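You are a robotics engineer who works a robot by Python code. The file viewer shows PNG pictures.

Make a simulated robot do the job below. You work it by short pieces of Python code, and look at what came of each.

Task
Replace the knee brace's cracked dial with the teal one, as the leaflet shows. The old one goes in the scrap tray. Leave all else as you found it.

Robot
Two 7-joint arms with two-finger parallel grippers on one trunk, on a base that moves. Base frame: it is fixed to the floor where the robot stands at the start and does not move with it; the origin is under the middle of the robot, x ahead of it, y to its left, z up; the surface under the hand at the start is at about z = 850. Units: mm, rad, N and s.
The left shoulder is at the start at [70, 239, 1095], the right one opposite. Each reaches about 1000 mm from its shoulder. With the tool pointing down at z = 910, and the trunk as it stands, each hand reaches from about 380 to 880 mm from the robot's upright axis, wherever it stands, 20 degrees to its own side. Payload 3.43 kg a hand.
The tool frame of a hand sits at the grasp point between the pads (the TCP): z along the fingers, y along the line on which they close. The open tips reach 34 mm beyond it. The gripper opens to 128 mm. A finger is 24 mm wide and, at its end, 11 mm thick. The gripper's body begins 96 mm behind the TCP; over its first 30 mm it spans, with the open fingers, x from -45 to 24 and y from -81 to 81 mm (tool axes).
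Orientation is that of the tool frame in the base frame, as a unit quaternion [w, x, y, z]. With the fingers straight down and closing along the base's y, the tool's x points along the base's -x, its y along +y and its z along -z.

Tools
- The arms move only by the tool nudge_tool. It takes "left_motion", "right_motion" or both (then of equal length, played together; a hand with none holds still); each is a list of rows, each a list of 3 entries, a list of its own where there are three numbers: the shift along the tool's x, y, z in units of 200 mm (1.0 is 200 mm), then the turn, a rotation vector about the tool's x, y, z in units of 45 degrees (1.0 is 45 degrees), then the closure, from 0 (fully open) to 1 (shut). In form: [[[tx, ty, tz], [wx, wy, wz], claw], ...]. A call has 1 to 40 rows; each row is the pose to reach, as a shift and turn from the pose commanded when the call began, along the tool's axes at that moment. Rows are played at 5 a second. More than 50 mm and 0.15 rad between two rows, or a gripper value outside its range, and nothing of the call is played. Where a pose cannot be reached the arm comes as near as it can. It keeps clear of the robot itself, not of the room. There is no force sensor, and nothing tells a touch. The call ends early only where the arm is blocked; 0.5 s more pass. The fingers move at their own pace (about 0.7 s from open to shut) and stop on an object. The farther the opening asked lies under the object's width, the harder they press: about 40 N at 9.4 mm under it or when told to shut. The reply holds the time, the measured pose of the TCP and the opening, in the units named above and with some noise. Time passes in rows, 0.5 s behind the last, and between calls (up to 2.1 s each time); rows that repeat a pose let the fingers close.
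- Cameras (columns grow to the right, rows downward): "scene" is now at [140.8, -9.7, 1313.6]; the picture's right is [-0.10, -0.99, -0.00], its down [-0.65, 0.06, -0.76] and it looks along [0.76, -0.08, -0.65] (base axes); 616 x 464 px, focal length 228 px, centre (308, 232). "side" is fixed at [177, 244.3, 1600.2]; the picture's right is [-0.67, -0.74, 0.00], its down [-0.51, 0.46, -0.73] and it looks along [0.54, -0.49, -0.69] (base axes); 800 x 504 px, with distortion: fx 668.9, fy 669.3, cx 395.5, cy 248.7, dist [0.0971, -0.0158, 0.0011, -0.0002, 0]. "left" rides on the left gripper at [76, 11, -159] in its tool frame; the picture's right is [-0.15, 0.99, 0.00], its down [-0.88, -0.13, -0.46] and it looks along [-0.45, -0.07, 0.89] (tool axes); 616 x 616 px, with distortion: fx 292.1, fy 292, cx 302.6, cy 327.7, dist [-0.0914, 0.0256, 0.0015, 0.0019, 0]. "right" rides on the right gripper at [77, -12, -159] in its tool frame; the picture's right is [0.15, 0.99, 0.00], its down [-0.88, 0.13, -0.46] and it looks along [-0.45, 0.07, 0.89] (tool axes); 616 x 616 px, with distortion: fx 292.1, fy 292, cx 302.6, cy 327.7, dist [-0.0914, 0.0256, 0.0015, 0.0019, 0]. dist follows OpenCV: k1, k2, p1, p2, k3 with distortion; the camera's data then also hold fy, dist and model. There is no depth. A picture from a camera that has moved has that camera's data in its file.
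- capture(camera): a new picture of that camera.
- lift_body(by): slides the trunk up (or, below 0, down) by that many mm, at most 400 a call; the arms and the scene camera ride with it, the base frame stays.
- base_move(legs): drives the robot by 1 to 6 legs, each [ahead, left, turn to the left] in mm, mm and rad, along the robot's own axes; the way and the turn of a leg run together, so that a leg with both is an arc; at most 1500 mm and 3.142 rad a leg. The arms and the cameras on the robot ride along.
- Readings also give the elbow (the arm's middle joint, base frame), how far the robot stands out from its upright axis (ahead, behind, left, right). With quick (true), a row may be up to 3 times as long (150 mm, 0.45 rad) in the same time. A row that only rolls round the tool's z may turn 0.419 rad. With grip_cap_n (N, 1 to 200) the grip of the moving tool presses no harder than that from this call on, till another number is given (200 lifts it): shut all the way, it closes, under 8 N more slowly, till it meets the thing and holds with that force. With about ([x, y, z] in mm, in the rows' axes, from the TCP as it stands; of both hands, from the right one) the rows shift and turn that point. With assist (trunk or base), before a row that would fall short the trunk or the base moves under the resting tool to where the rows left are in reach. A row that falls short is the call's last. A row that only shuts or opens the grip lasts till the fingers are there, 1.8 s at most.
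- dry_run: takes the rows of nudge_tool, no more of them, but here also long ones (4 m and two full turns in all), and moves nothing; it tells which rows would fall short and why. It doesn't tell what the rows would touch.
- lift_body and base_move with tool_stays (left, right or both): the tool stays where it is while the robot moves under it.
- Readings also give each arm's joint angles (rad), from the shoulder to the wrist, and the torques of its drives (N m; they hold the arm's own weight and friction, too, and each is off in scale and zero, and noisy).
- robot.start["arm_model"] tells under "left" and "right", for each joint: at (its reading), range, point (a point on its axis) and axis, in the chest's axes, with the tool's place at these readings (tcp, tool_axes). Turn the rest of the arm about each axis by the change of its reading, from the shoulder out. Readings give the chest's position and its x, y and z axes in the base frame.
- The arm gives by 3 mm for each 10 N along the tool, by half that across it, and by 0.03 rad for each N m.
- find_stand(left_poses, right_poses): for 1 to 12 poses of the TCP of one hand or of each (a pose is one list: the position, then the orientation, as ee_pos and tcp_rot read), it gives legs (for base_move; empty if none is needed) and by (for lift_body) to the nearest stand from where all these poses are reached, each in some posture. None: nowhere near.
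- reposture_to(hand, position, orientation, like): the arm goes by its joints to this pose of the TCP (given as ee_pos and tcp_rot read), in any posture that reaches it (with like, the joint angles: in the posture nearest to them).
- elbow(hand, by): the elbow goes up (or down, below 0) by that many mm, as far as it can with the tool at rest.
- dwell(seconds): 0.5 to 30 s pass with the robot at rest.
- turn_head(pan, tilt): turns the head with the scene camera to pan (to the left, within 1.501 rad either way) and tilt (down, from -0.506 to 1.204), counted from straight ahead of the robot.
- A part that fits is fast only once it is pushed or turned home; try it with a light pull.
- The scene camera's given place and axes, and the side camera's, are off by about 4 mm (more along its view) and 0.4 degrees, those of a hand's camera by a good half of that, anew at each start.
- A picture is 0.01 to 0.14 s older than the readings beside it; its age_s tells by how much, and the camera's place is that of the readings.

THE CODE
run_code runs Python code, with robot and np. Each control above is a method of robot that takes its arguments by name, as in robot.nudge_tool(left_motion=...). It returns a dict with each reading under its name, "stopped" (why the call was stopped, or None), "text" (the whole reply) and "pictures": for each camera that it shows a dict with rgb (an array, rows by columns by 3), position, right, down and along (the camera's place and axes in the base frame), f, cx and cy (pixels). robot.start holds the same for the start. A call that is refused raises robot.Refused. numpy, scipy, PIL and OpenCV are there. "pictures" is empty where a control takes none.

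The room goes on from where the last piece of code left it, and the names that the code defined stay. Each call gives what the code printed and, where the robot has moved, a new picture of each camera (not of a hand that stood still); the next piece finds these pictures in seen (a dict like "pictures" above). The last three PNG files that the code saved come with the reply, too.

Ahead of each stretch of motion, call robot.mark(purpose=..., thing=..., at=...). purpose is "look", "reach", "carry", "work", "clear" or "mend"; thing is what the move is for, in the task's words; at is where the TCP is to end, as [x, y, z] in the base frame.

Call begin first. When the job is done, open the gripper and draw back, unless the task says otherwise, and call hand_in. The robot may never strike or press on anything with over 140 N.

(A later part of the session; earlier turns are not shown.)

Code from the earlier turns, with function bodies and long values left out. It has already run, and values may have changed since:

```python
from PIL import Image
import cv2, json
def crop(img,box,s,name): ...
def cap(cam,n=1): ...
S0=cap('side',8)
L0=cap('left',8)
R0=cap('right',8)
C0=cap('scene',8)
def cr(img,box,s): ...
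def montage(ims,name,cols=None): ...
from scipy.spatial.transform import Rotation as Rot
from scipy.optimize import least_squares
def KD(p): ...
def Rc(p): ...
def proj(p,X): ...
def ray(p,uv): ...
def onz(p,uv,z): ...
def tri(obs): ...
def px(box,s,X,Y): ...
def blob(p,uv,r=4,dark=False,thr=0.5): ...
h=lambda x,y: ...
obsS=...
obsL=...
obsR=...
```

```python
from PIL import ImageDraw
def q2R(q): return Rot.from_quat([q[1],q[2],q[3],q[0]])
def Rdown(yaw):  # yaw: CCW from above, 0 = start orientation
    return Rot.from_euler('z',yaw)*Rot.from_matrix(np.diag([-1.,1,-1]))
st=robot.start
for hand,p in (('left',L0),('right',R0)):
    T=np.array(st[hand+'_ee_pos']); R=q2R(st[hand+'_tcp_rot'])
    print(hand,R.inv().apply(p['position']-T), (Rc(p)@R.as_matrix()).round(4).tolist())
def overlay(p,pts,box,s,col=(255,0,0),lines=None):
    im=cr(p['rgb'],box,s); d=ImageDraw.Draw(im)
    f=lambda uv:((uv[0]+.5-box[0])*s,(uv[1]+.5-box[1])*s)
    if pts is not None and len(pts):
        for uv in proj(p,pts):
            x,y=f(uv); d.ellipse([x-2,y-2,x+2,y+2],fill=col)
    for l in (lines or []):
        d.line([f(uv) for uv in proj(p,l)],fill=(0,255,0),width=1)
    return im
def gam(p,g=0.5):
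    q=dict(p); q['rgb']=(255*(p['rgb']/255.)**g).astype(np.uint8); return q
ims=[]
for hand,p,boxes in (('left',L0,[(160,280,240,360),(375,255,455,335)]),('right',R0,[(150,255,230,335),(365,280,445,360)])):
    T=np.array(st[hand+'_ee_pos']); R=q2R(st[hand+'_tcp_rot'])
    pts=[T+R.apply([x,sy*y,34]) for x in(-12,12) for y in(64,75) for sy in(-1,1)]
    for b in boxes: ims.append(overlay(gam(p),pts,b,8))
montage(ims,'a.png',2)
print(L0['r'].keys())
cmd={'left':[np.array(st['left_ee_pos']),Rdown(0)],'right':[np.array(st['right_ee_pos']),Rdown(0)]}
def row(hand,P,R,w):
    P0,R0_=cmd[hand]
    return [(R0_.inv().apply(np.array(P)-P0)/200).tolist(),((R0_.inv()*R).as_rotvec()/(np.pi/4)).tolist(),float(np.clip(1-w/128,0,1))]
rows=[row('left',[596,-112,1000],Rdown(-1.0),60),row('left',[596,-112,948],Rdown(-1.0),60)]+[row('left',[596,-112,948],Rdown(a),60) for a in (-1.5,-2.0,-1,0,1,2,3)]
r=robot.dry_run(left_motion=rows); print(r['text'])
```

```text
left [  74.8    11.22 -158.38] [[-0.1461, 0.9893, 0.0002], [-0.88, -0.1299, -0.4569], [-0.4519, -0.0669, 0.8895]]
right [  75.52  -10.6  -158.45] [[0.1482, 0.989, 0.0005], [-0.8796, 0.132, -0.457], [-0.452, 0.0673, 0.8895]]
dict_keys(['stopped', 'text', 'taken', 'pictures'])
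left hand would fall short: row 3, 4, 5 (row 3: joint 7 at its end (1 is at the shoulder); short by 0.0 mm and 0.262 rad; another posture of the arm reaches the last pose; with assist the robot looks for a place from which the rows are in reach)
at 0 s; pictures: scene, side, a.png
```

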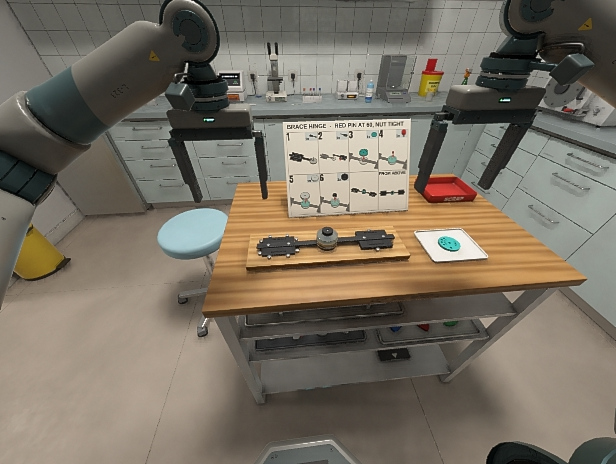

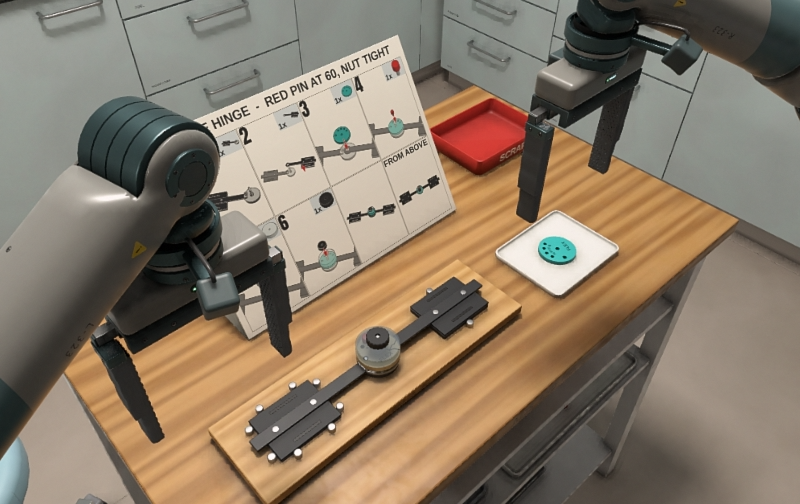

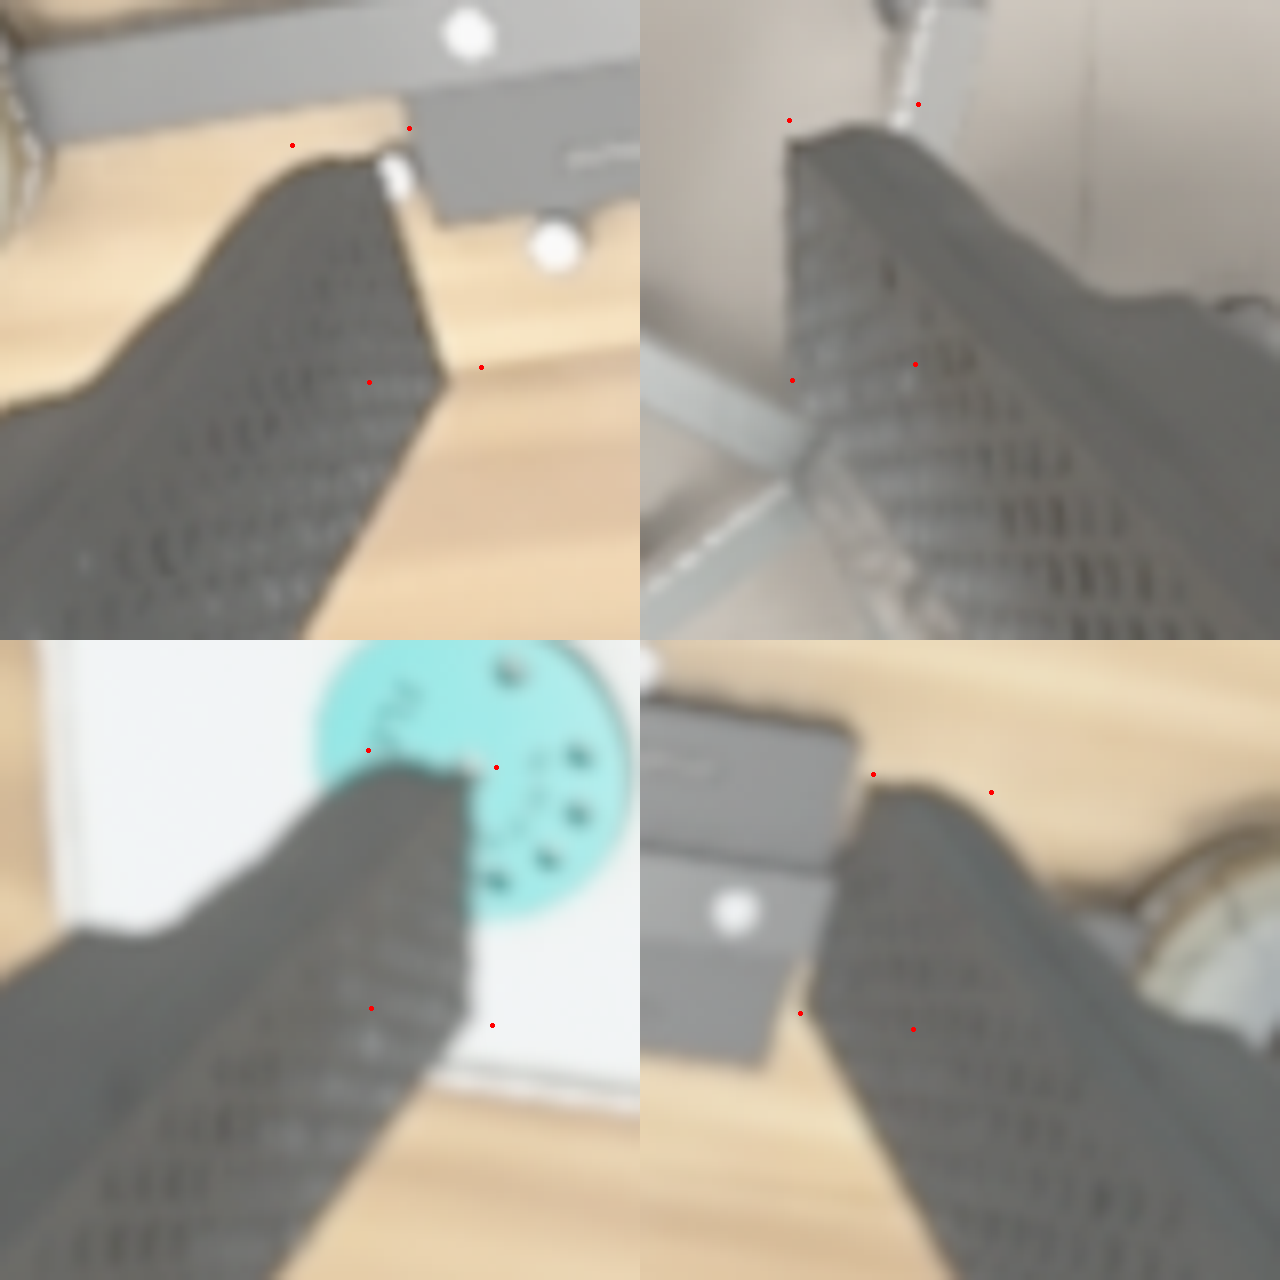

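```python
state={'left':dict(P=np.array(st['left_ee_pos']),yaw=0.,w=128.),'right':dict(P=np.array(st['right_ee_pos']),yaw=0.,w=128.)}
LOG=[]
def mkrow(hand,P,yaw,w):
    s=state[hand]; R0_=Rdown(s['yaw'])
    return [(R0_.inv().apply(np.array(P,float)-s['P'])/200).tolist(),[0.,0.,float(-(yaw-s['yaw'])/(np.pi/4))],float(np.clip(1-w/128,0,1))]
def path(hand,wps,v=40,om=0.14,ease=True,start=None,nmin=1):
    """wps: list of (P,yaw,w); rounded-corner path, eased at both ends -> list of (P,yaw,w)"""
    s=state[hand]; pts=[np.r_[s['P'],s['yaw'],s['w']] if start is None else np.r_[start[0],start[1],start[2]]]+[np.r_[P,y,w] for P,y,w in wps]
    pts=np.array(pts,float)
    seg=[max(np.linalg.norm(b[:3]-a[:3])/v,abs(b[3]-a[3])/om,1e-3) for a,b in zip(pts[:-1],pts[1:])]
    T=np.r_[0,np.cumsum(seg)]; L=T[-1]
    if ease and L>1.5:
        n=int(np.ceil(L+1.0)); wts=np.ones(n); wts[0]=wts[-1]=0.5
    else:
        n=max(int(np.ceil(L)),nmin); wts=np.ones(n)
    ts=np.cumsum(wts)/wts.sum()*L
    out=np.array([np.interp(ts,T,pts[:,k]) for k in range(5)]).T
    return [(o[:3],o[3],o[4]) for o in out]
def bez(hand,ctrl,yaw,w,v=40,om=0.14,start=None,yr=(0,1),wr=(0,1)):
    """smooth Bezier curve from the present pose over control points; yaw/width change within given fractions"""
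    s=state[hand]; P0,y0,w0=(s['P'],s['yaw'],s['w']) if start is None else start
    C=np.array([P0]+list(ctrl),float); t=np.linspace(0,1,400); from math import comb
    n=len(C)-1; B=sum(comb(n,i)*((1-t)**(n-i)*t**i)[:,None]*C[i] for i in range(n+1))
    a=np.r_[0,np.cumsum(np.linalg.norm(np.diff(B,axis=0),axis=1))]; f=a/a[-1]
    Y=y0+(yaw-y0)*np.clip((f-yr[0])/(yr[1]-yr[0]),0,1); W=w0+(w-w0)*np.clip((f-wr[0])/(wr[1]-wr[0]),0,1)
    return path(hand,[(B[i],Y[i],W[i]) for i in range(1,400)],v,om,start=(P0,y0,w0))
def yawof(q):
    M=q2R(q).as_matrix(); return np.arctan2(-M[0,1],M[1,1])
last={}
def play(left=None,right=None,show=True,**kw):
    n=max(len(left or []),len(right or [])); args={}
    for hand,tr in(('left',left),('right',right)):
        if tr:
            tr=list(tr)+[tr[-1]]*(n-len(tr)); args[hand+'_motion']=[mkrow(hand,*t) for t in tr]
    r=robot.nudge_tool(**args,**kw)
    for hand,tr in(('left',left),('right',right)):
        if tr:
            state[hand]=dict(P=np.array(tr[-1][0],float),yaw=float(tr[-1][1]),w=float(tr[-1][2]))
            if show:
                e=np.array(r[hand+'_ee_pos']); R=q2R(r[hand+'_tcp_rot'])
                print(hand,'t',r['time_s'],'pos',e,'err',e-state[hand]['P'],'roterr',np.round((R*Rdown(state[hand]['yaw']).inv()).as_rotvec(),3).tolist(),'w',r[hand+'_width'],'\n   q',r[hand+'_joint angles'],'tau',r[hand+'_joint torques'])
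    if r['stopped']: print('STOPPED',r['stopped'],r['text'])
    last.update(r); LOG.append({k:v for k,v in r.items() if k!='pictures'})
    return r
def dry(left=None,right=None):
    n=max(len(left or []),len(right or [])); args={}
    for hand,tr in(('left',left),('right',right)):
        if tr:
            tr=list(tr)+[tr[-1]]*(n-len(tr)); args[hand+'_motion']=[mkrow(hand,*t) for t in tr]
    print(n,robot.dry_run(**args)['text'])
tr=bez('left',[[590,-60,1070],[596.5,-112,1040],[596.5,-112,990]],-1.1,56)
dry(left=tr)
robot.mark(purpose='reach',thing='nut',at=[596.5,-112,990])
r=play(left=tr)
print(r['text'])
L1=cap('left',6); S1=cap('side',6)
montage([cr(L1['rgb'],(200,200,400,400),5)],'a.png')
```

```text
9 every row is in reach
left t 3.1 pos [ 598.4 -111.4  988.1] err [ 1.9  0.6 -1.9] roterr [0.006, 0.001, -0.001] w 56.3 
   q [1.778, 0.005, -1.51, 1.34, -1.386, 1.681, -2.892] tau [28.8, 2.34, 9.0, -0.8, -0.01, 0.19, -0.07]
time_s: 3.1
left_ee_pos: [598.4, -111.4, 988.1]
left_tcp_rot: [-0.002, 0.523, 0.852, 0.002]
left_width: 56.3
left_joint angles: [1.778, 0.005, -1.51, 1.34, -1.386, 1.681, -2.892]
left_joint torques: [28.8, 2.34, 9.0, -0.8, -0.01, 0.19, -0.07]
left_elbow: [490.1, 207.5, 1186.1]
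right_ee_pos: [512.7, -341.2, 1116.2]
right_tcp_rot: [-0.001, 0.0, 1.0, 0.001]
right_width: 127.9
right_joint angles: [1.944, 0.967, -1.344, 1.848, -1.19, 2.011, -2.149]
right_joint torques: [19.26, -4.21, 8.24, -1.11, 0.05, 0.02, -0.19]
right_elbow: [318.3, -575.6, 1199.6]
left joints allow a turn about the tool's z of: [0.0, -6.283]
trunk travel left (down, up): [-575.0, 365.0]
robot x, y, heading: [0.1, -0.1, 0.003]
stands out: [667.0, 299.0, 299.0, 655.0]
chest position: [4.5, -1.8, 1094.7]
chest axes: [[1.0, 0.0, -0.0042], [0.0, 1.0, 0.0018], [0.0042, -0.0018, 1.0]]
head pan, tilt: [-0.099, 0.702]
at 3 s; pictures: scene, left, side, a.png
```

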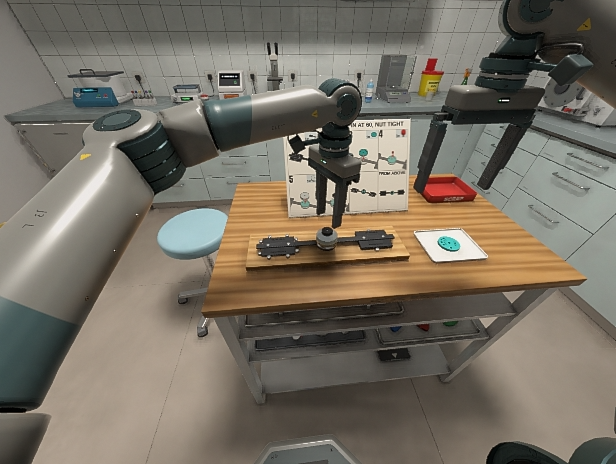

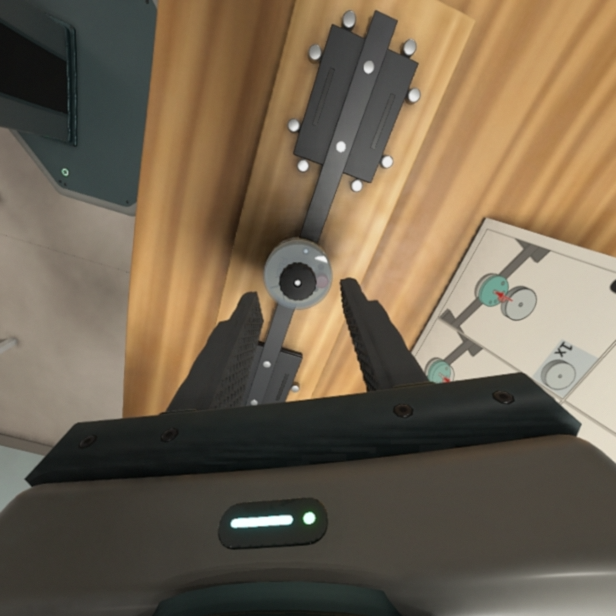

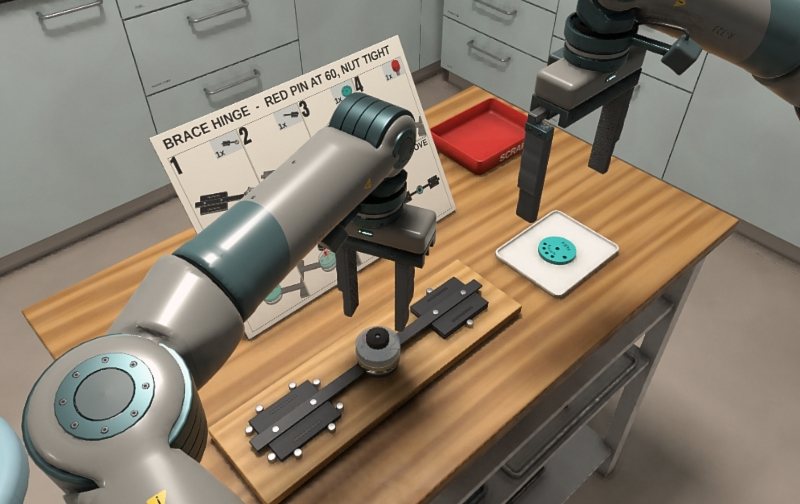

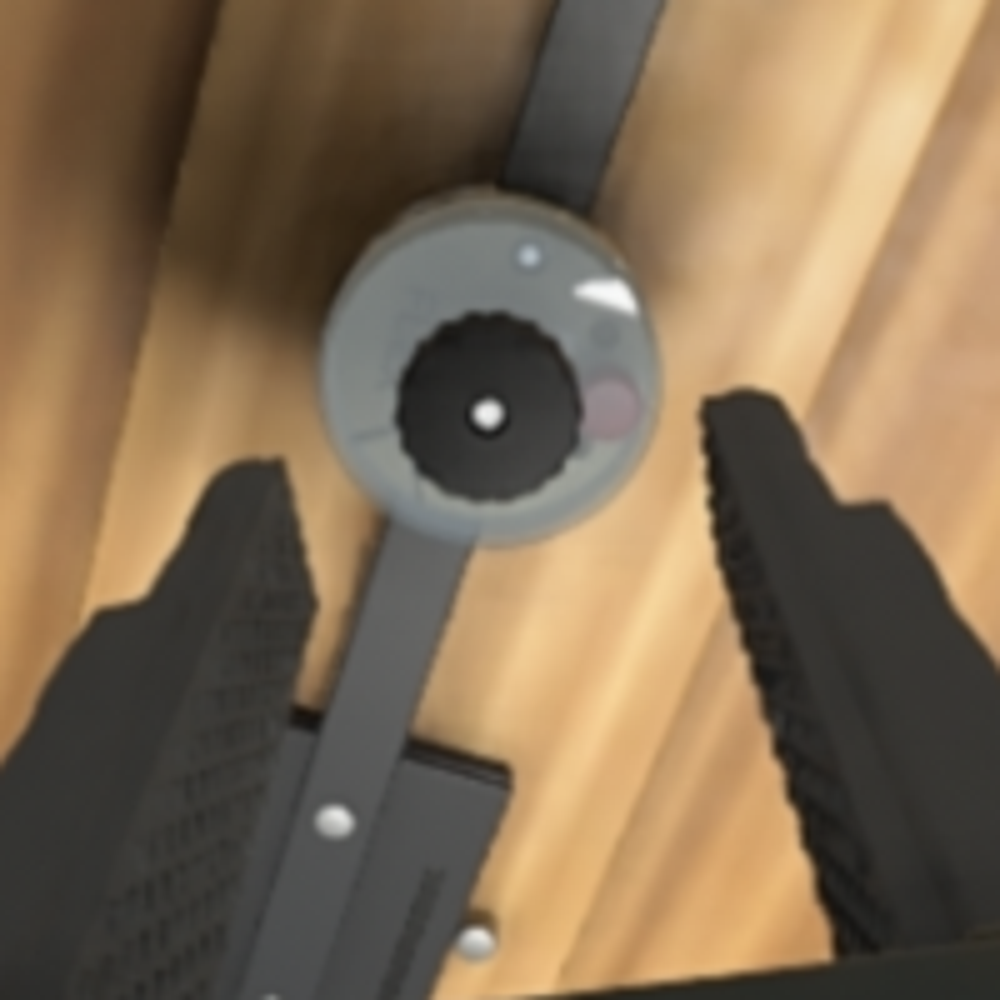

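```python
L1=cap('left',6); print(L1['position'], seen['left']['position'], r['pictures']['left']['position'])
obsL1={'r1':(368,67),'r2':(341,146),'r3':(267,364),'r4':(254,402),'p1':(409,46),'p2':(414,95),'p3':(387,161),'p4':(356,186),'p5':(303,165),'p6':(293,125),'p7':(314,51),'p8':(348,18),'p9':(295,388),'stud':(297,282)}
for k in obsL1: obsL1[k]=blob(L1,np.array(obsL1[k],float),r=8 if k in('r1','r2','p1','p2','p3','p4','p5','p6','p7','p8') else 4.5,thr=.35)
ims=[]
for k,uv in obsL1.items():
    b=(int(uv[0])-14,int(uv[1])-14,int(uv[0])+14,int(uv[1])+14); im=cr(L1['rgb'],b,10); d=ImageDraw.Draw(im); x,y=(uv[0]+.5-b[0])*10,(uv[1]+.5-b[1])*10; d.ellipse([x-3,y-3,x+3,y+3],fill=(255,0,0)); d.text((3,3),k); ims.append(im)
montage(ims,'a.png',5)
montage([cr(gam(L1)['rgb'],(230,275,290,335),12),cr(gam(L1)['rgb'],(320,265,380,325),12)],'b.png')
montage([cr(gam(L1,.7)['rgb'],(255,230,340,315),12)],'c.png')
```

```text
Traceback (most recent call last):
  File "code7", line 2, in <module>
    L1=cap('left',6); print(L1['position'], seen['left']['position'], r['pictures']['left']['position'])
                                                                      ~~~~~~~~~~~~~^^^^^^^^
KeyError: 'left'
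at 3 s; pictures: none, as the robot has not moved
```

```python
print(L1['position'], seen['left']['position'], L1['r']['text'], L1['r']['taken'])
obsL1={'r1':(368,67),'r2':(341,146),'r3':(267,364),'r4':(254,402),'p1':(409,46),'p2':(414,95),'p3':(387,161),'p4':(356,186),'p5':(303,165),'p6':(293,125),'p7':(314,51),'p8':(348,18),'p9':(295,388),'stud':(297,282)}
for k in obsL1: obsL1[k]=blob(L1,np.array(obsL1[k],float),r=8 if k in('r1','r2','p1','p2','p3','p4','p5','p6','p7','p8') else 4.5,thr=.35)
ims=[]
for k,uv in obsL1.items():
    b=(int(uv[0])-14,int(uv[1])-14,int(uv[0])+14,int(uv[1])+14); im=cr(L1['rgb'],b,10); d=ImageDraw.Draw(im); x,y=(uv[0]+.5-b[0])*10,(uv[1]+.5-b[1])*10; d.ellipse([x-3,y-3,x+3,y+3],fill=(255,0,0)); d.text((3,3),k); ims.append(im)
montage(ims,'a.png',5)
montage([cr(gam(L1)['rgb'],(230,275,290,335),12),cr(gam(L1)['rgb'],(320,265,380,325),12)],'b.png')
montage([cr(gam(L1,.7)['rgb'],(255,230,340,315),12)],'c.png')
```

```text
[ 572.8  -39.  1149.3] [ 572.8  -39.  1149.3] taken
at 3 s; pictures: a.png, b.png, c.png
```

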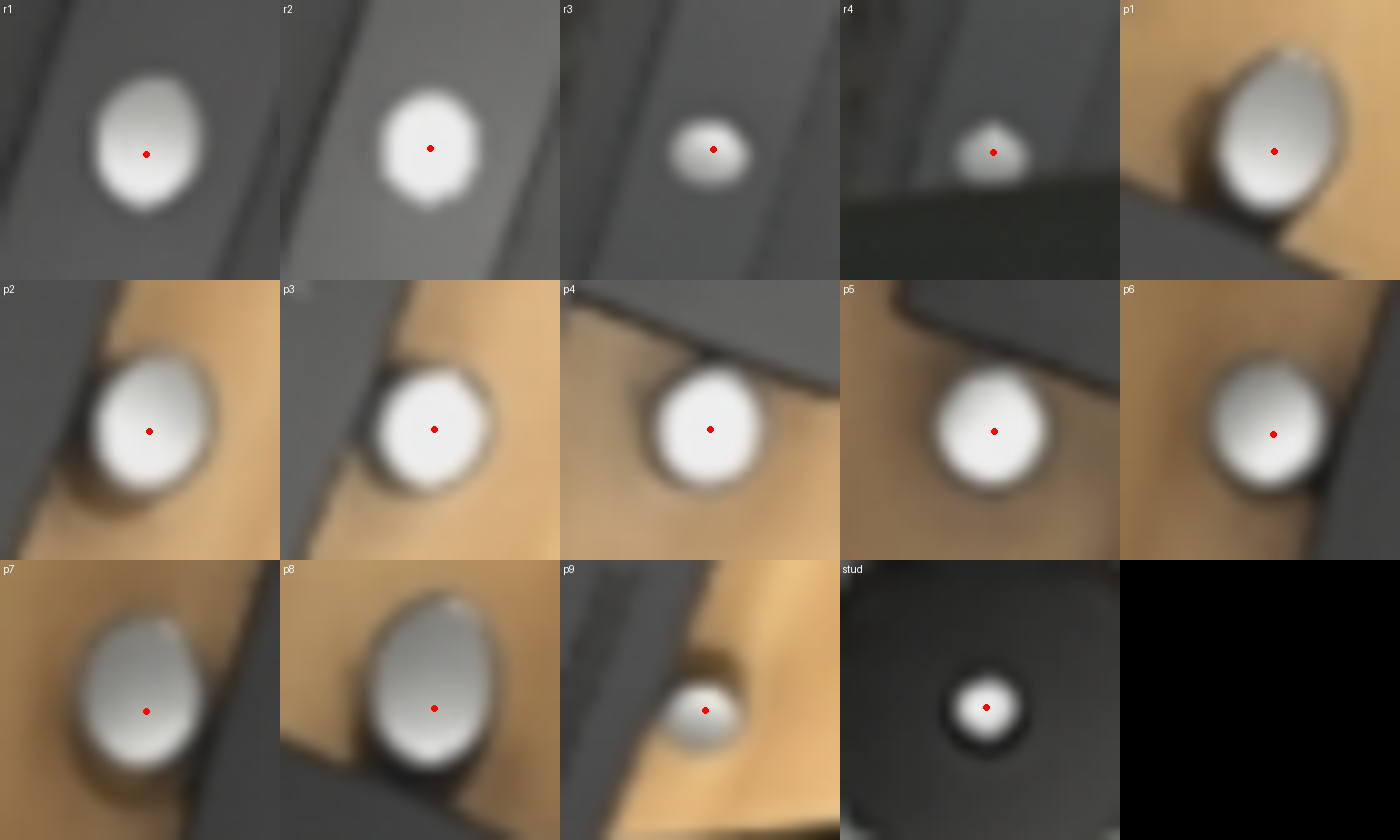

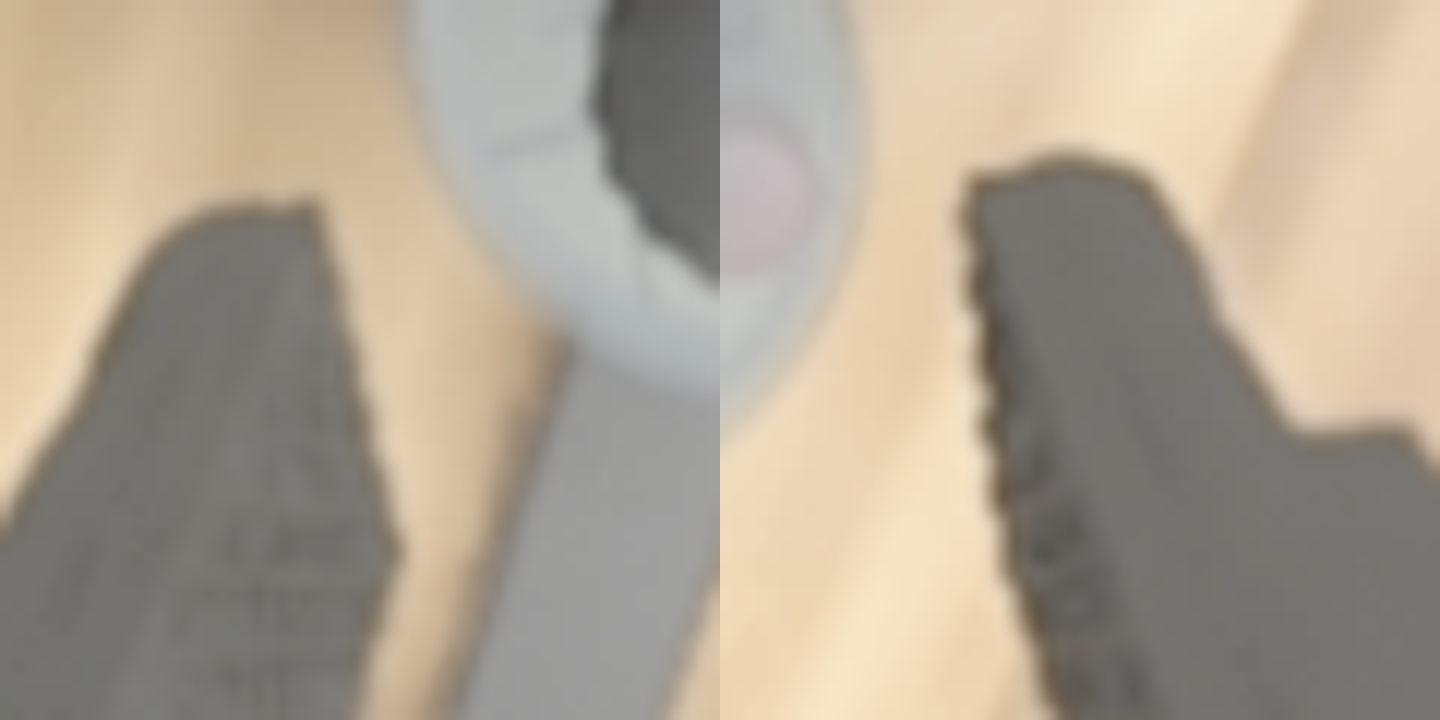

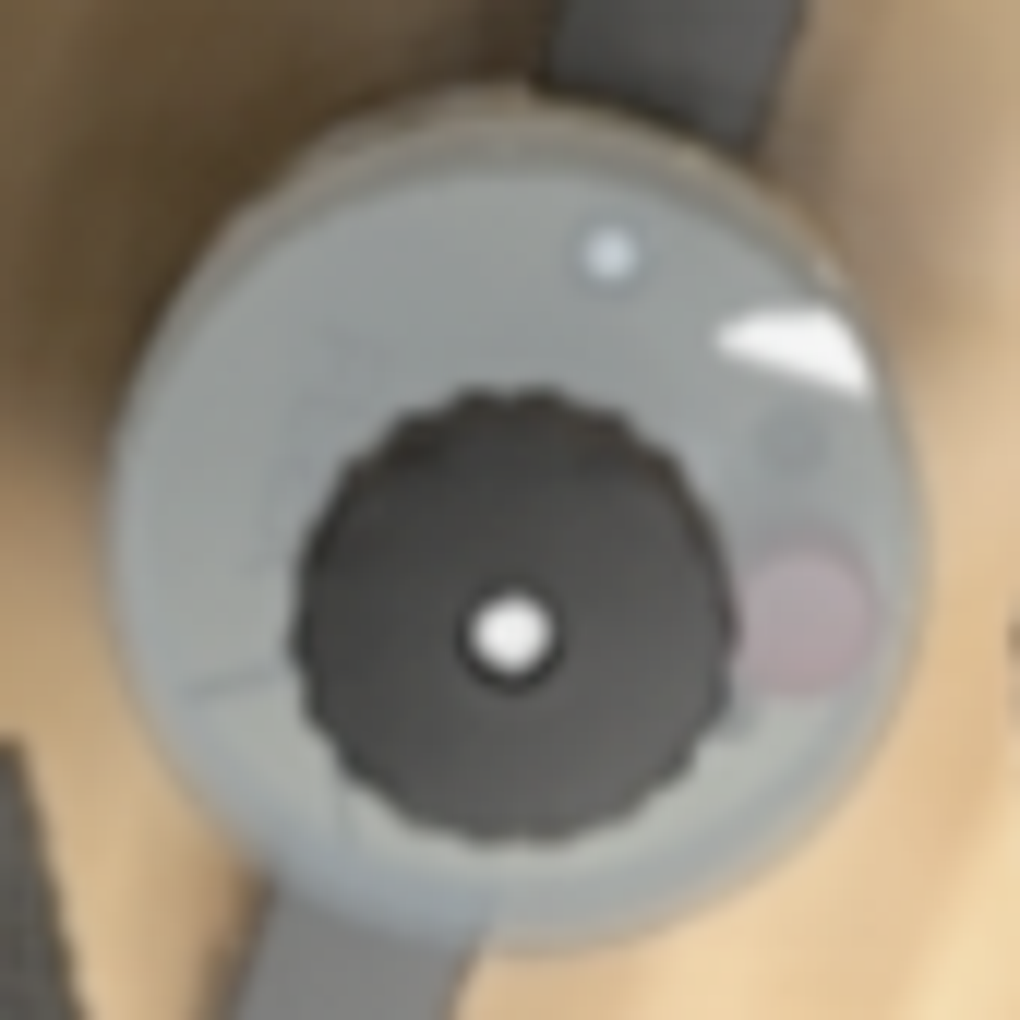

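```python
def blob2(p,uv,r,frac=0.3,ch=2):
    # centroid of the iso-contour region (outline centre)
    s=6; R=int(r+3); x0,y0=int(round(uv[0]))-R,int(round(uv[1]))-R
    W=cv2.resize(p['rgb'][y0:y0+2*R+1,x0:x0+2*R+1,ch].astype(np.float32),None,fx=s,fy=s,interpolation=cv2.INTER_CUBIC)
    yy,xx=np.mgrid[:W.shape[0],:W.shape[1]]; cx,cy=(uv[0]-x0+.5)*s,(uv[1]-y0+.5)*s; d=np.hypot(xx-cx,yy-cy)/s
    bg=np.percentile(W[(d>r)&(d<r+2)],70); hi=W[d<r].max(); m=((W>bg+frac*(hi-bg))&(d<r+2)).astype(np.uint8)
    n,lab=cv2.connectedComponents(m); k=lab[int(cy),int(cx)]; m=lab==k
    return np.array([x0+(xx[m].mean()+.5)/s-.5,y0+(yy[m].mean()+.5)/s-.5])
for p,o,rr in((S0,obsS,4.5),(L0,obsL,4.5),(R0,obsR,4.5),(L1,obsL1,9)):
    for k in o:
        if k!='stud': o[k]=blob2(p,o[k],rr if not(p is L1 and k in('r3','r4','p9')) else 5,0.25)
obsL1.pop('r4',None)
obsS['peg']=px((343,315),10,228,435); obsL['peg']=px((103,262),10,508,350); obsL1['peg']=px((255,230),12,610,255)
obsS['pin']=None; obsS.pop('pin'); obsL['pin']=px((103,262),10,403,548); obsL1['pin']=px((255,230),12,803,622)
obsS['tc']=px((523,215),10,343,334); obsR['tc']=px((175,235),10,338,358)
obsS['tp']=px((523,215),10,416,422); obsR['tp']=px((175,235),10,386,240)
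for i,(a,b) in enumerate([((293,413),(473,345)),((235,378),(472,417)),((208,331),(434,474)),((218,288),(370,500))]):
    obsS['t%d'%i]=px((523,215),10,*a); obsR['t%d'%i]=px((175,235),10,*b)
obsS['b1']=h(417,860); obsL['b1']=h(620,625); obsR['b1']=h(1080,735)
obsS['b2']=h(1043,614); obsR['b2']=h(618,512)
obsS['b3']=h(916,520); obsR['b3']=h(592,672); obsL['b3']=h(77,700)
obsL1['b1']=np.array([474.5,18.5])
obsS['lBL']=h(499,680); obsL['lBL']=h(495,743); obsL1['lBL']=np.array([485.,217.5])
views=[dict(p=S0,cam='side',o=obsS),dict(p=L0,cam='left',o=obsL),dict(p=R0,cam='right',o=obsR),dict(p=L1,cam='left',o=obsL1)]
# nominal camera in tool frame
NOM={}
for hand,p in (('left',L0),('right',R0)):
    T=np.array(st[hand+'_ee_pos']); R=Rdown(0)
    NOM[hand]=dict(p); NOM[hand]['position']=np.array([75.7,11.2,-158.7]) if hand=='left' else np.array([76.6,-11.6,-158.7])
    Rq=q2R(st[hand+'_tcp_rot']); M=Rc(p)@Rq.as_matrix(); NOM[hand]['right'],NOM[hand]['down'],NOM[hand]['along']=M
def toolpose(p,hand):
    M=Rc(p).T@Rc(NOM[hand]); return p['position']-M@NOM[hand]['position'],Rot.from_matrix(M)
for p,hd in((L0,'left'),(L1,'left'),(R0,'right')):
    T,R=toolpose(p,hd); print(T,R.as_quat().round(4).tolist())
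print(st['left_ee_pos'],st['right_ee_pos'],last['left_ee_pos'])
fing=[('left',128,-1,1,px((160,280),8,375,157)),('left',128,-1,-1,px((160,280),8,449,382)),('left',128,1,1,px((375,255),8,147,143)),
('left',56.3,-1,1,px((230,275),12,318,200)),('left',56.3,-1,-1,px((230,275),12,404,548)),('left',56.3,1,1,px((320,265),12,245,178)),
('right',128,-1,1,px((150,255),8,472,135)),('right',128,-1,-1,px((150,255),8,470,375)),('right',128,1,1,px((365,280),8,232,147)),('right',128,1,-1,px((365,280),8,166,365))]
def corr(p,c):
    q=dict(p); M=Rc(p); q['position']=p['position']+M.T@c[:3]; M2=Rot.from_rotvec(c[3:]).as_matrix().T@M
    q['right'],q['down'],q['along']=M2; return q
CAL={}
def bundle(verbose=True):
    names=sorted({k for v in views for k in v['o'] if sum(k in u['o'] for u in views)>1})
    X0=np.array([tri([(v['p'],v['o'][k]) for v in views if k in v['o']])[0] for k in names])
    cams=['side','left','right']; nv=len(views)
    def unpack(x):
        return {c:x[6*i:6*i+6]*[1,1,1,.001,.001,.001] for i,c in enumerate(cams)},x[18:18+6*nv].reshape(nv,6)*[1,1,1,.001,.001,.001],x[18+6*nv:21+6*nv],dict(zip(names,x[21+6*nv:].reshape(-1,3)))
    def res(x,det=False):
        C,V,F,X=unpack(x); out=[]; D=[]
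        for v,dv in zip(views,V):
            q=corr(corr(v['p'],dv),C[v['cam']]); ks=[k for k in v['o'] if k in X]
            e=proj(q,[X[k] for k in ks])-np.array([v['o'][k] for k in ks]); D.append((ks,e))
            sg=np.array([0.25 if k in('stud','peg') or k[0] in 'th' else 0.5 if k[0] in'rp' else 0.8 for k in ks]); out.append((e/sg[:,None]).ravel())
            out.append(dv/np.array([.25,.25,.25,.0012,.0012,.0012]))
        fe=[]
        for hd,w,sy,sx,uv in fing:
            fe.append(proj(corr(NOM[hd],C[hd]),[sx*F[0],sy*(w/2+F[2]),F[1]])[0]-uv); out.append(fe[-1]/.5)
        out.append((F-[11.5,33.5,0])/[1,1,.5])
        for c in cams: out.append(C[c]/(np.array([4,4,6,.007,.007,.007]) if c=='side' else np.array([2,2,3,.004,.004,.004])))
        for grp in (['p%d'%i for i in range(1,11)],['r1','r2'],['r3','r4'],['b1','b2','b3'],['tc','tp','t0','t1','t2','t3']):
            z=np.array([X[k][2] for k in grp if k in X]); out.append((z-z.mean())/.4)
        if det: return D,fe
        return np.concatenate(out)
    x0=np.r_[np.zeros(18+6*nv),11.5,33.5,0,X0.ravel()]
    s=least_squares(res,x0,loss='soft_l1'); C,V,F,X=unpack(s.x); CAL.update(C)
    cov=np.linalg.pinv(s.jac.T@s.jac); sd=np.sqrt(np.diag(cov)); SD=dict(zip(names,sd[21+6*nv:].reshape(-1,3)))
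    for v,dv in zip(views,V): v['q']=corr(corr(v['p'],dv),C[v['cam']])
    if verbose:
        for c in C: print(c,C[c][:3],np.degrees(C[c][3:]))
        print('finger',F); D,fe=res(s.x,True); print('rms',[float(np.sqrt((e**2).mean()).round(2)) for ks,e in D],np.round(fe,1).tolist())
        for k in names: print(k,X[k],SD[k])
    return X
XW=bundle()
```

```text
[ 569.2   109.92 1086.18] [-0.0, 1.0, 0.001, 0.0]
[ 597.16 -110.31  990.04] [0.5228, 0.8524, 0.0034, -0.002]
[ 513.48 -340.1  1116.25] [0.0, 1.0, -0.0, -0.001]
[568.3, 109.9, 1086.5] [512.4, -341.1, 1116.5] [598.4, -111.4, 988.1]
side [2.97 1.94 2.16] [-0.18  0.11  0.04]
left [2.45 0.06 2.55] [ 0.2  -0.17  0.05]
right [1.29 1.75 1.38] [0.15 0.12 0.15]
finger [11.12 33.22  0.69]
rms [0.15, 0.23, 0.39, 0.13] [[0.2, -0.2], [-0.3, -0.4], [-0.0, -0.1], [0.1, 0.3], [-0.4, 0.1], [-0.2, 0.2], [0.0, 0.1], [-0.0, 0.3], [-0.0, -0.5], [-0.2, 0.2]]
b1 [658.37 109.06 869.77] [1.04 0.9  1.94]
b2 [ 529.22 -326.63  869.78] [1.16 1.16 1.97]
b3 [ 656.6  -328.2   869.91] [1.28 1.31 1.97]
lBL [753.41  -7.8  854.28] [2.15 0.87 3.31]
p1 [619.66  75.39 878.51] [0.8  0.62 1.67]
p10 [ 554.15 -243.81  878.3 ] [0.77 0.77 1.64]
p2 [636.12  49.76 878.5 ] [0.82 0.6  1.67]
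p3 [635.97   0.02 878.55] [0.79 0.59 1.68]
p4 [619.39 -25.67 878.24] [0.76 0.61 1.68]
p5 [571.44 -25.53 878.27] [0.69 0.55 1.66]
p6 [554.98   0.06 878.38] [0.7  0.55 1.65]
p7 [555.15  50.07 878.38] [0.73 0.57 1.66]
p8 [571.83  75.56 878.37] [0.76 0.59 1.66]
p9 [ 635.03 -243.87  878.26] [0.81 0.85 1.65]
peg [595.02 -88.8  894.09] [0.63 0.57 1.77]
pin [ 616.03 -107.49  903.96] [0.83 1.05 2.74]
r1 [595.71  52.92 882.3 ] [0.76 0.58 1.74]
r2 [595.55  -3.03 882.23] [0.73 0.57 1.75]
r3 [ 594.69 -216.42  886.62] [0.72 0.69 1.66]
r4 [ 594.45 -272.17  886.64] [0.81 0.76 1.68]
stud [ 595.05 -109.85  920.63] [0.58 0.51 1.55]
t0 [ 567.67 -447.76  863.73] [1.12 1.06 2.4 ]
t1 [ 578.63 -447.51  863.69] [1.14 1.06 2.4 ]
t2 [ 588.2  -452.88  863.7 ] [1.18 1.09 2.41]
t3 [ 593.56 -462.25  863.62] [1.21 1.14 2.42]
tc [ 572.8  -467.4   863.79] [1.21 1.15 2.43]
tp [ 553.85 -460.66  863.62] [1.11 1.11 2.42]
at 3 s; pictures: none, as the robot has not moved
```

```python
def circ(c,r,z,n=72,a0=0,a1=2*np.pi):
    t=np.linspace(a0,a1,n); return np.c_[c[0]+r*np.cos(t),c[1]+r*np.sin(t),np.full(n,z)]
def cal(p,cam): return corr(p,CAL[cam])
H=XW['stud'][:2].copy()
def ov2(p,box,s,lines,g=.7,pts=None):
    im=cr(gam(p,g)['rgb'],box,s); d=ImageDraw.Draw(im); cols=[(255,0,0),(0,255,0),(0,128,255),(255,255,0),(255,0,255),(0,255,255),(255,128,0)]
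    f=lambda uv:((uv[0]+.5-box[0])*s,(uv[1]+.5-box[1])*s)
    for i,l in enumerate(lines):
        for uv in proj(p,l):
            x,y=f(uv); d.ellipse([x-1,y-1,x+1,y+1],fill=cols[i%7])
    if pts is not None:
        for uv in proj(p,pts):
            x,y=f(uv); d.line([x-5,y,x+5,y],fill=(255,0,0)); d.line([x,y-5,x,y+5],fill=(255,0,0))
    return im
def around(p,X,half):
    u,v=proj(p,X)[0]; return (int(u)-half,int(v)-half,int(u)+half,int(v)+half)
ls=[circ(H,15,924),circ(H,15,912),circ(H,30,910),circ(H,30,893),circ(H,30,887),circ(H,30,878)]
qs=[v['q'] for v in views]
montage([ov2(qs[0],around(qs[0],[*H,900],35),10,ls),ov2(qs[1],around(qs[1],[*H,900],35),10,ls),ov2(qs[2],around(qs[2],[*H,900],35),10,ls),ov2(qs[3],around(qs[3],[*H,900],44),8,ls)],'a.png',2)
d=robot.dry_run(left_motion=[mkrow('left',state['left']['P'],state['left']['yaw'],56)]); print(d.keys())
```

```text
dict_keys(['stopped', 'text', 'every row is in reach', 'pictures'])
at 3 s; pictures: scene, side, a.png
```

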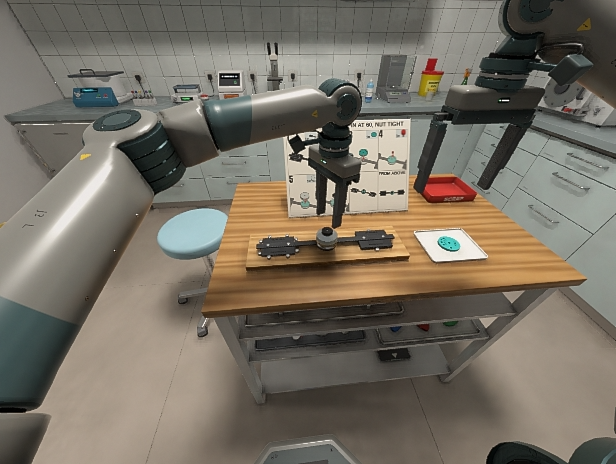

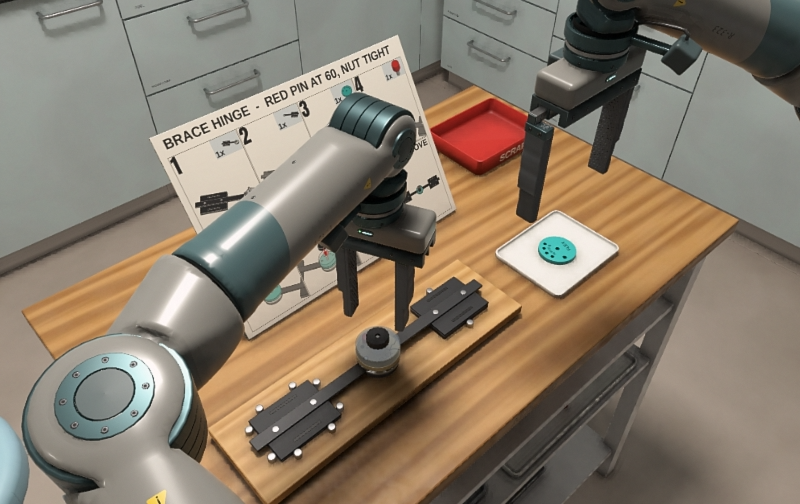

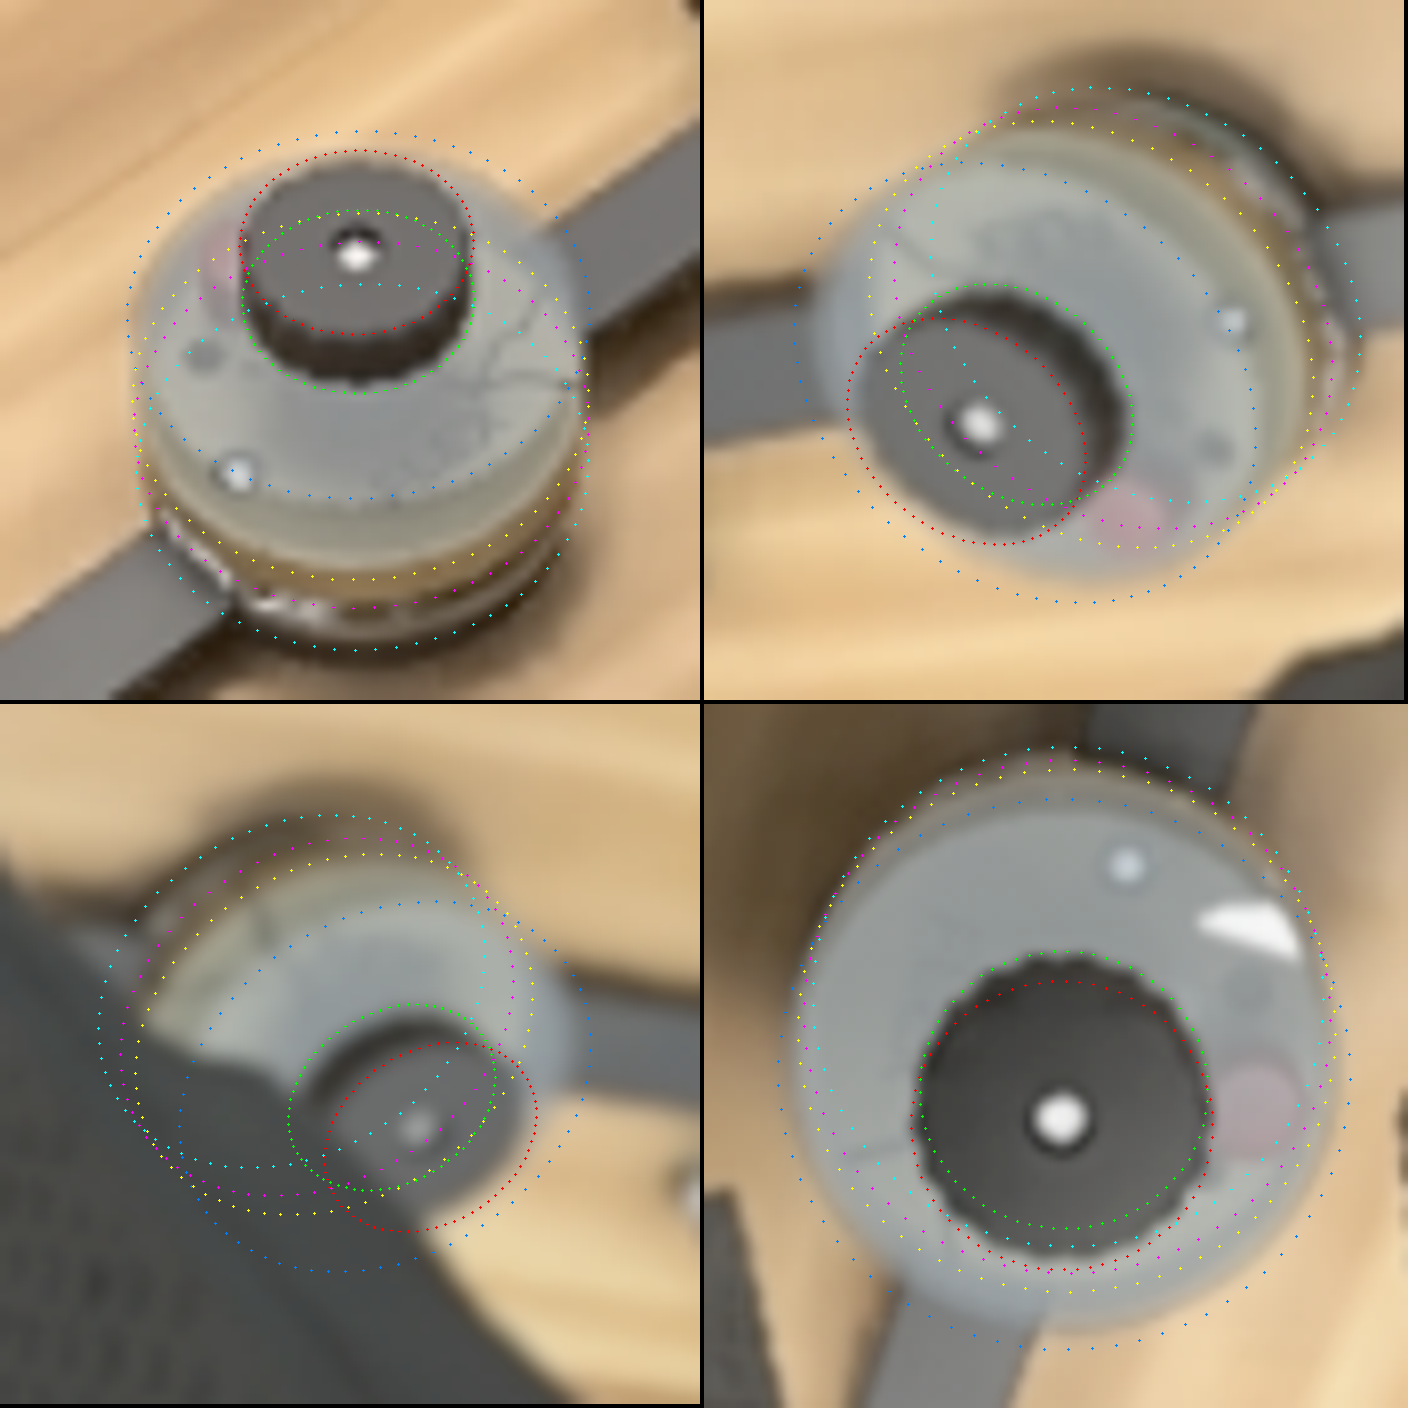

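```python
robot.mark(purpose='reach',thing='nut',at=[595,-110,945])
r=play(left=path('left',[([594.4,-111.5,945],-1.1,44)],v=18))
```

```text
left t 5.1 pos [ 595.3 -109.2  945. ] err [0.9 2.3 0. ] roterr [0.003, -0.002, -0.001] w 44.4 
   q [1.719, 0.023, -1.541, 1.395, -1.436, 1.627, -2.864] tau [28.58, 1.27, 8.98, 0.08, 0.03, 0.17, -0.01]
at 5 s; pictures: scene, left, side
```

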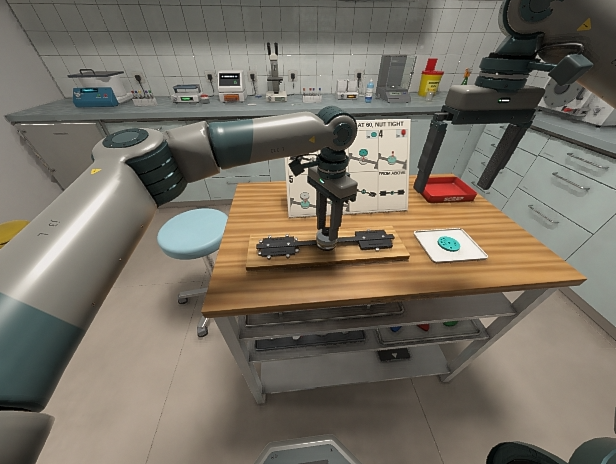

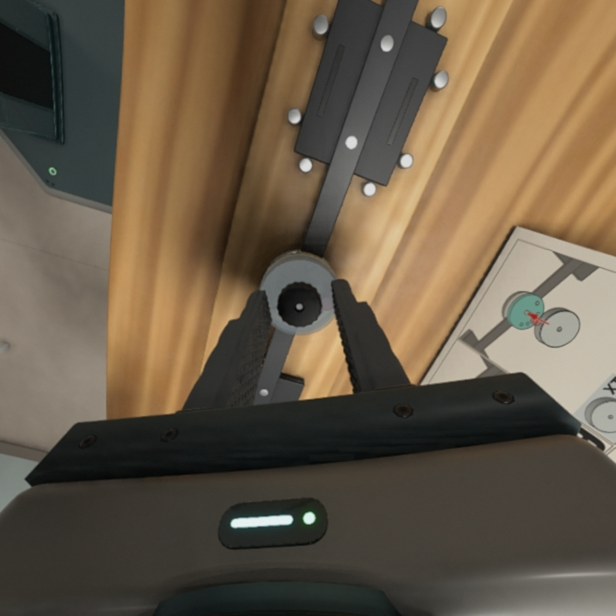

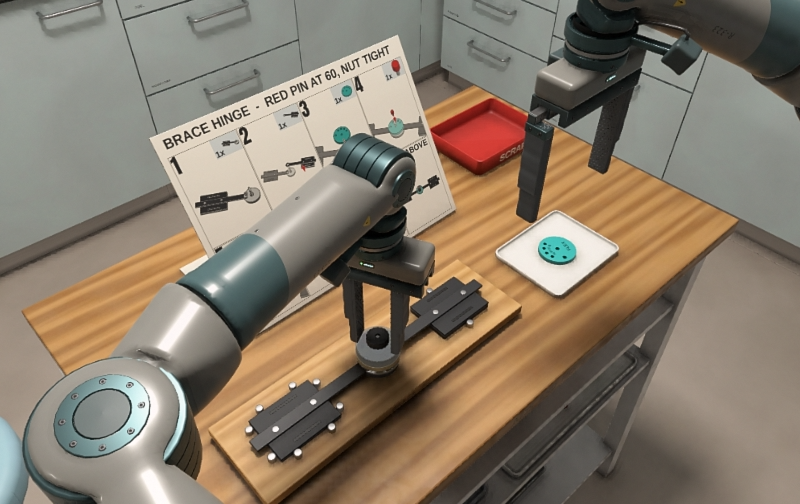

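```python
RAD={'r':4.5,'p':4.5,'s':2.5}
def autoobs(p,cam,keys=None,show=None,skip=()):
    q=cal(p,cam); o={}; ims=[]
    for k in keys or ['r1','r2','r3','r4']+['p%d'%i for i in range(1,11)]+['stud']:
        if k in skip: continue
        uv=proj(q,XW[k])[0]; dep=(XW[k]-q['position'])@q['along']
        if dep<50 or not(14<uv[0]<p['rgb'].shape[1]-14 and 14<uv[1]<p['rgb'].shape[0]-14): continue
        rr=(2.6 if k in('stud','peg') else 4.6)*p['f']/dep+1.2
        try: u=blob2(p,uv,rr,.3 if k not in('stud','peg') else .4)
        except Exception as e: continue
        if np.linalg.norm(u-uv)<3 and p['rgb'][int(round(u[1])),int(round(u[0])),2]>105:
            o[k]=u
            b=(int(u[0])-14,int(u[1])-14,int(u[0])+14,int(u[1])+14); im=cr(p['rgb'],b,6); d=ImageDraw.Draw(im); x,y=(u[0]+.5-b[0])*6,(u[1]+.5-b[1])*6; d.ellipse([x-2,y-2,x+2,y+2],fill=(255,0,0)); d.text((3,3),k); ims.append(im)
    print({k:np.round(u-proj(q,XW[k])[0],1).tolist() for k,u in o.items()})
    if show and ims: montage(ims,show,7)
    return o
L2=cap('left',6); T,R=toolpose(L2,'left'); print(T,R.as_quat().round(4).tolist())
o=autoobs(L2,'left',show='b.png')
views.append(dict(p=L2,cam='left',o=o)); XW=bundle(False); print(XW['stud'],CAL)
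q=cal(NOM['left'],'left'); print('stud in tool',R.inv().apply(XW['stud']-T))
S2=cap('side',4)
montage([cr(gam(L2,.7)['rgb'],(245,245,355,355),7),cr(gam(S2,.7)['rgb'],(335,305,420,390),9)],'a.png')
```

```text
[ 595.59 -109.22  944.76] [0.5229, 0.8524, 0.0014, 0.0009]
{'r1': [-0.1, 1.6], 'r2': [0.1, 0.7], 'r3': [0.4, -0.1], 'p2': [-1.1, 2.2], 'p3': [-0.4, 1.0], 'p4': [0.0, 0.5], 'p5': [0.5, 0.7], 'p6': [0.7, 1.2], 'p7': [1.0, 2.8], 'stud': [0.5, 0.0]}
[ 595.33 -110.02  920.09] {'side': array([ 3.12,  1.77,  1.64, -0.  ,  0.  ,  0.  ]), 'left': array([ 2.17,  0.34,  2.32,  0.  , -0.  ,  0.  ]), 'right': array([1.51, 1.73, 1.29, 0.  , 0.  , 0.  ])}
stud in tool [-0.6  -0.68 24.67]
at 5 s; pictures: b.png, a.png
```

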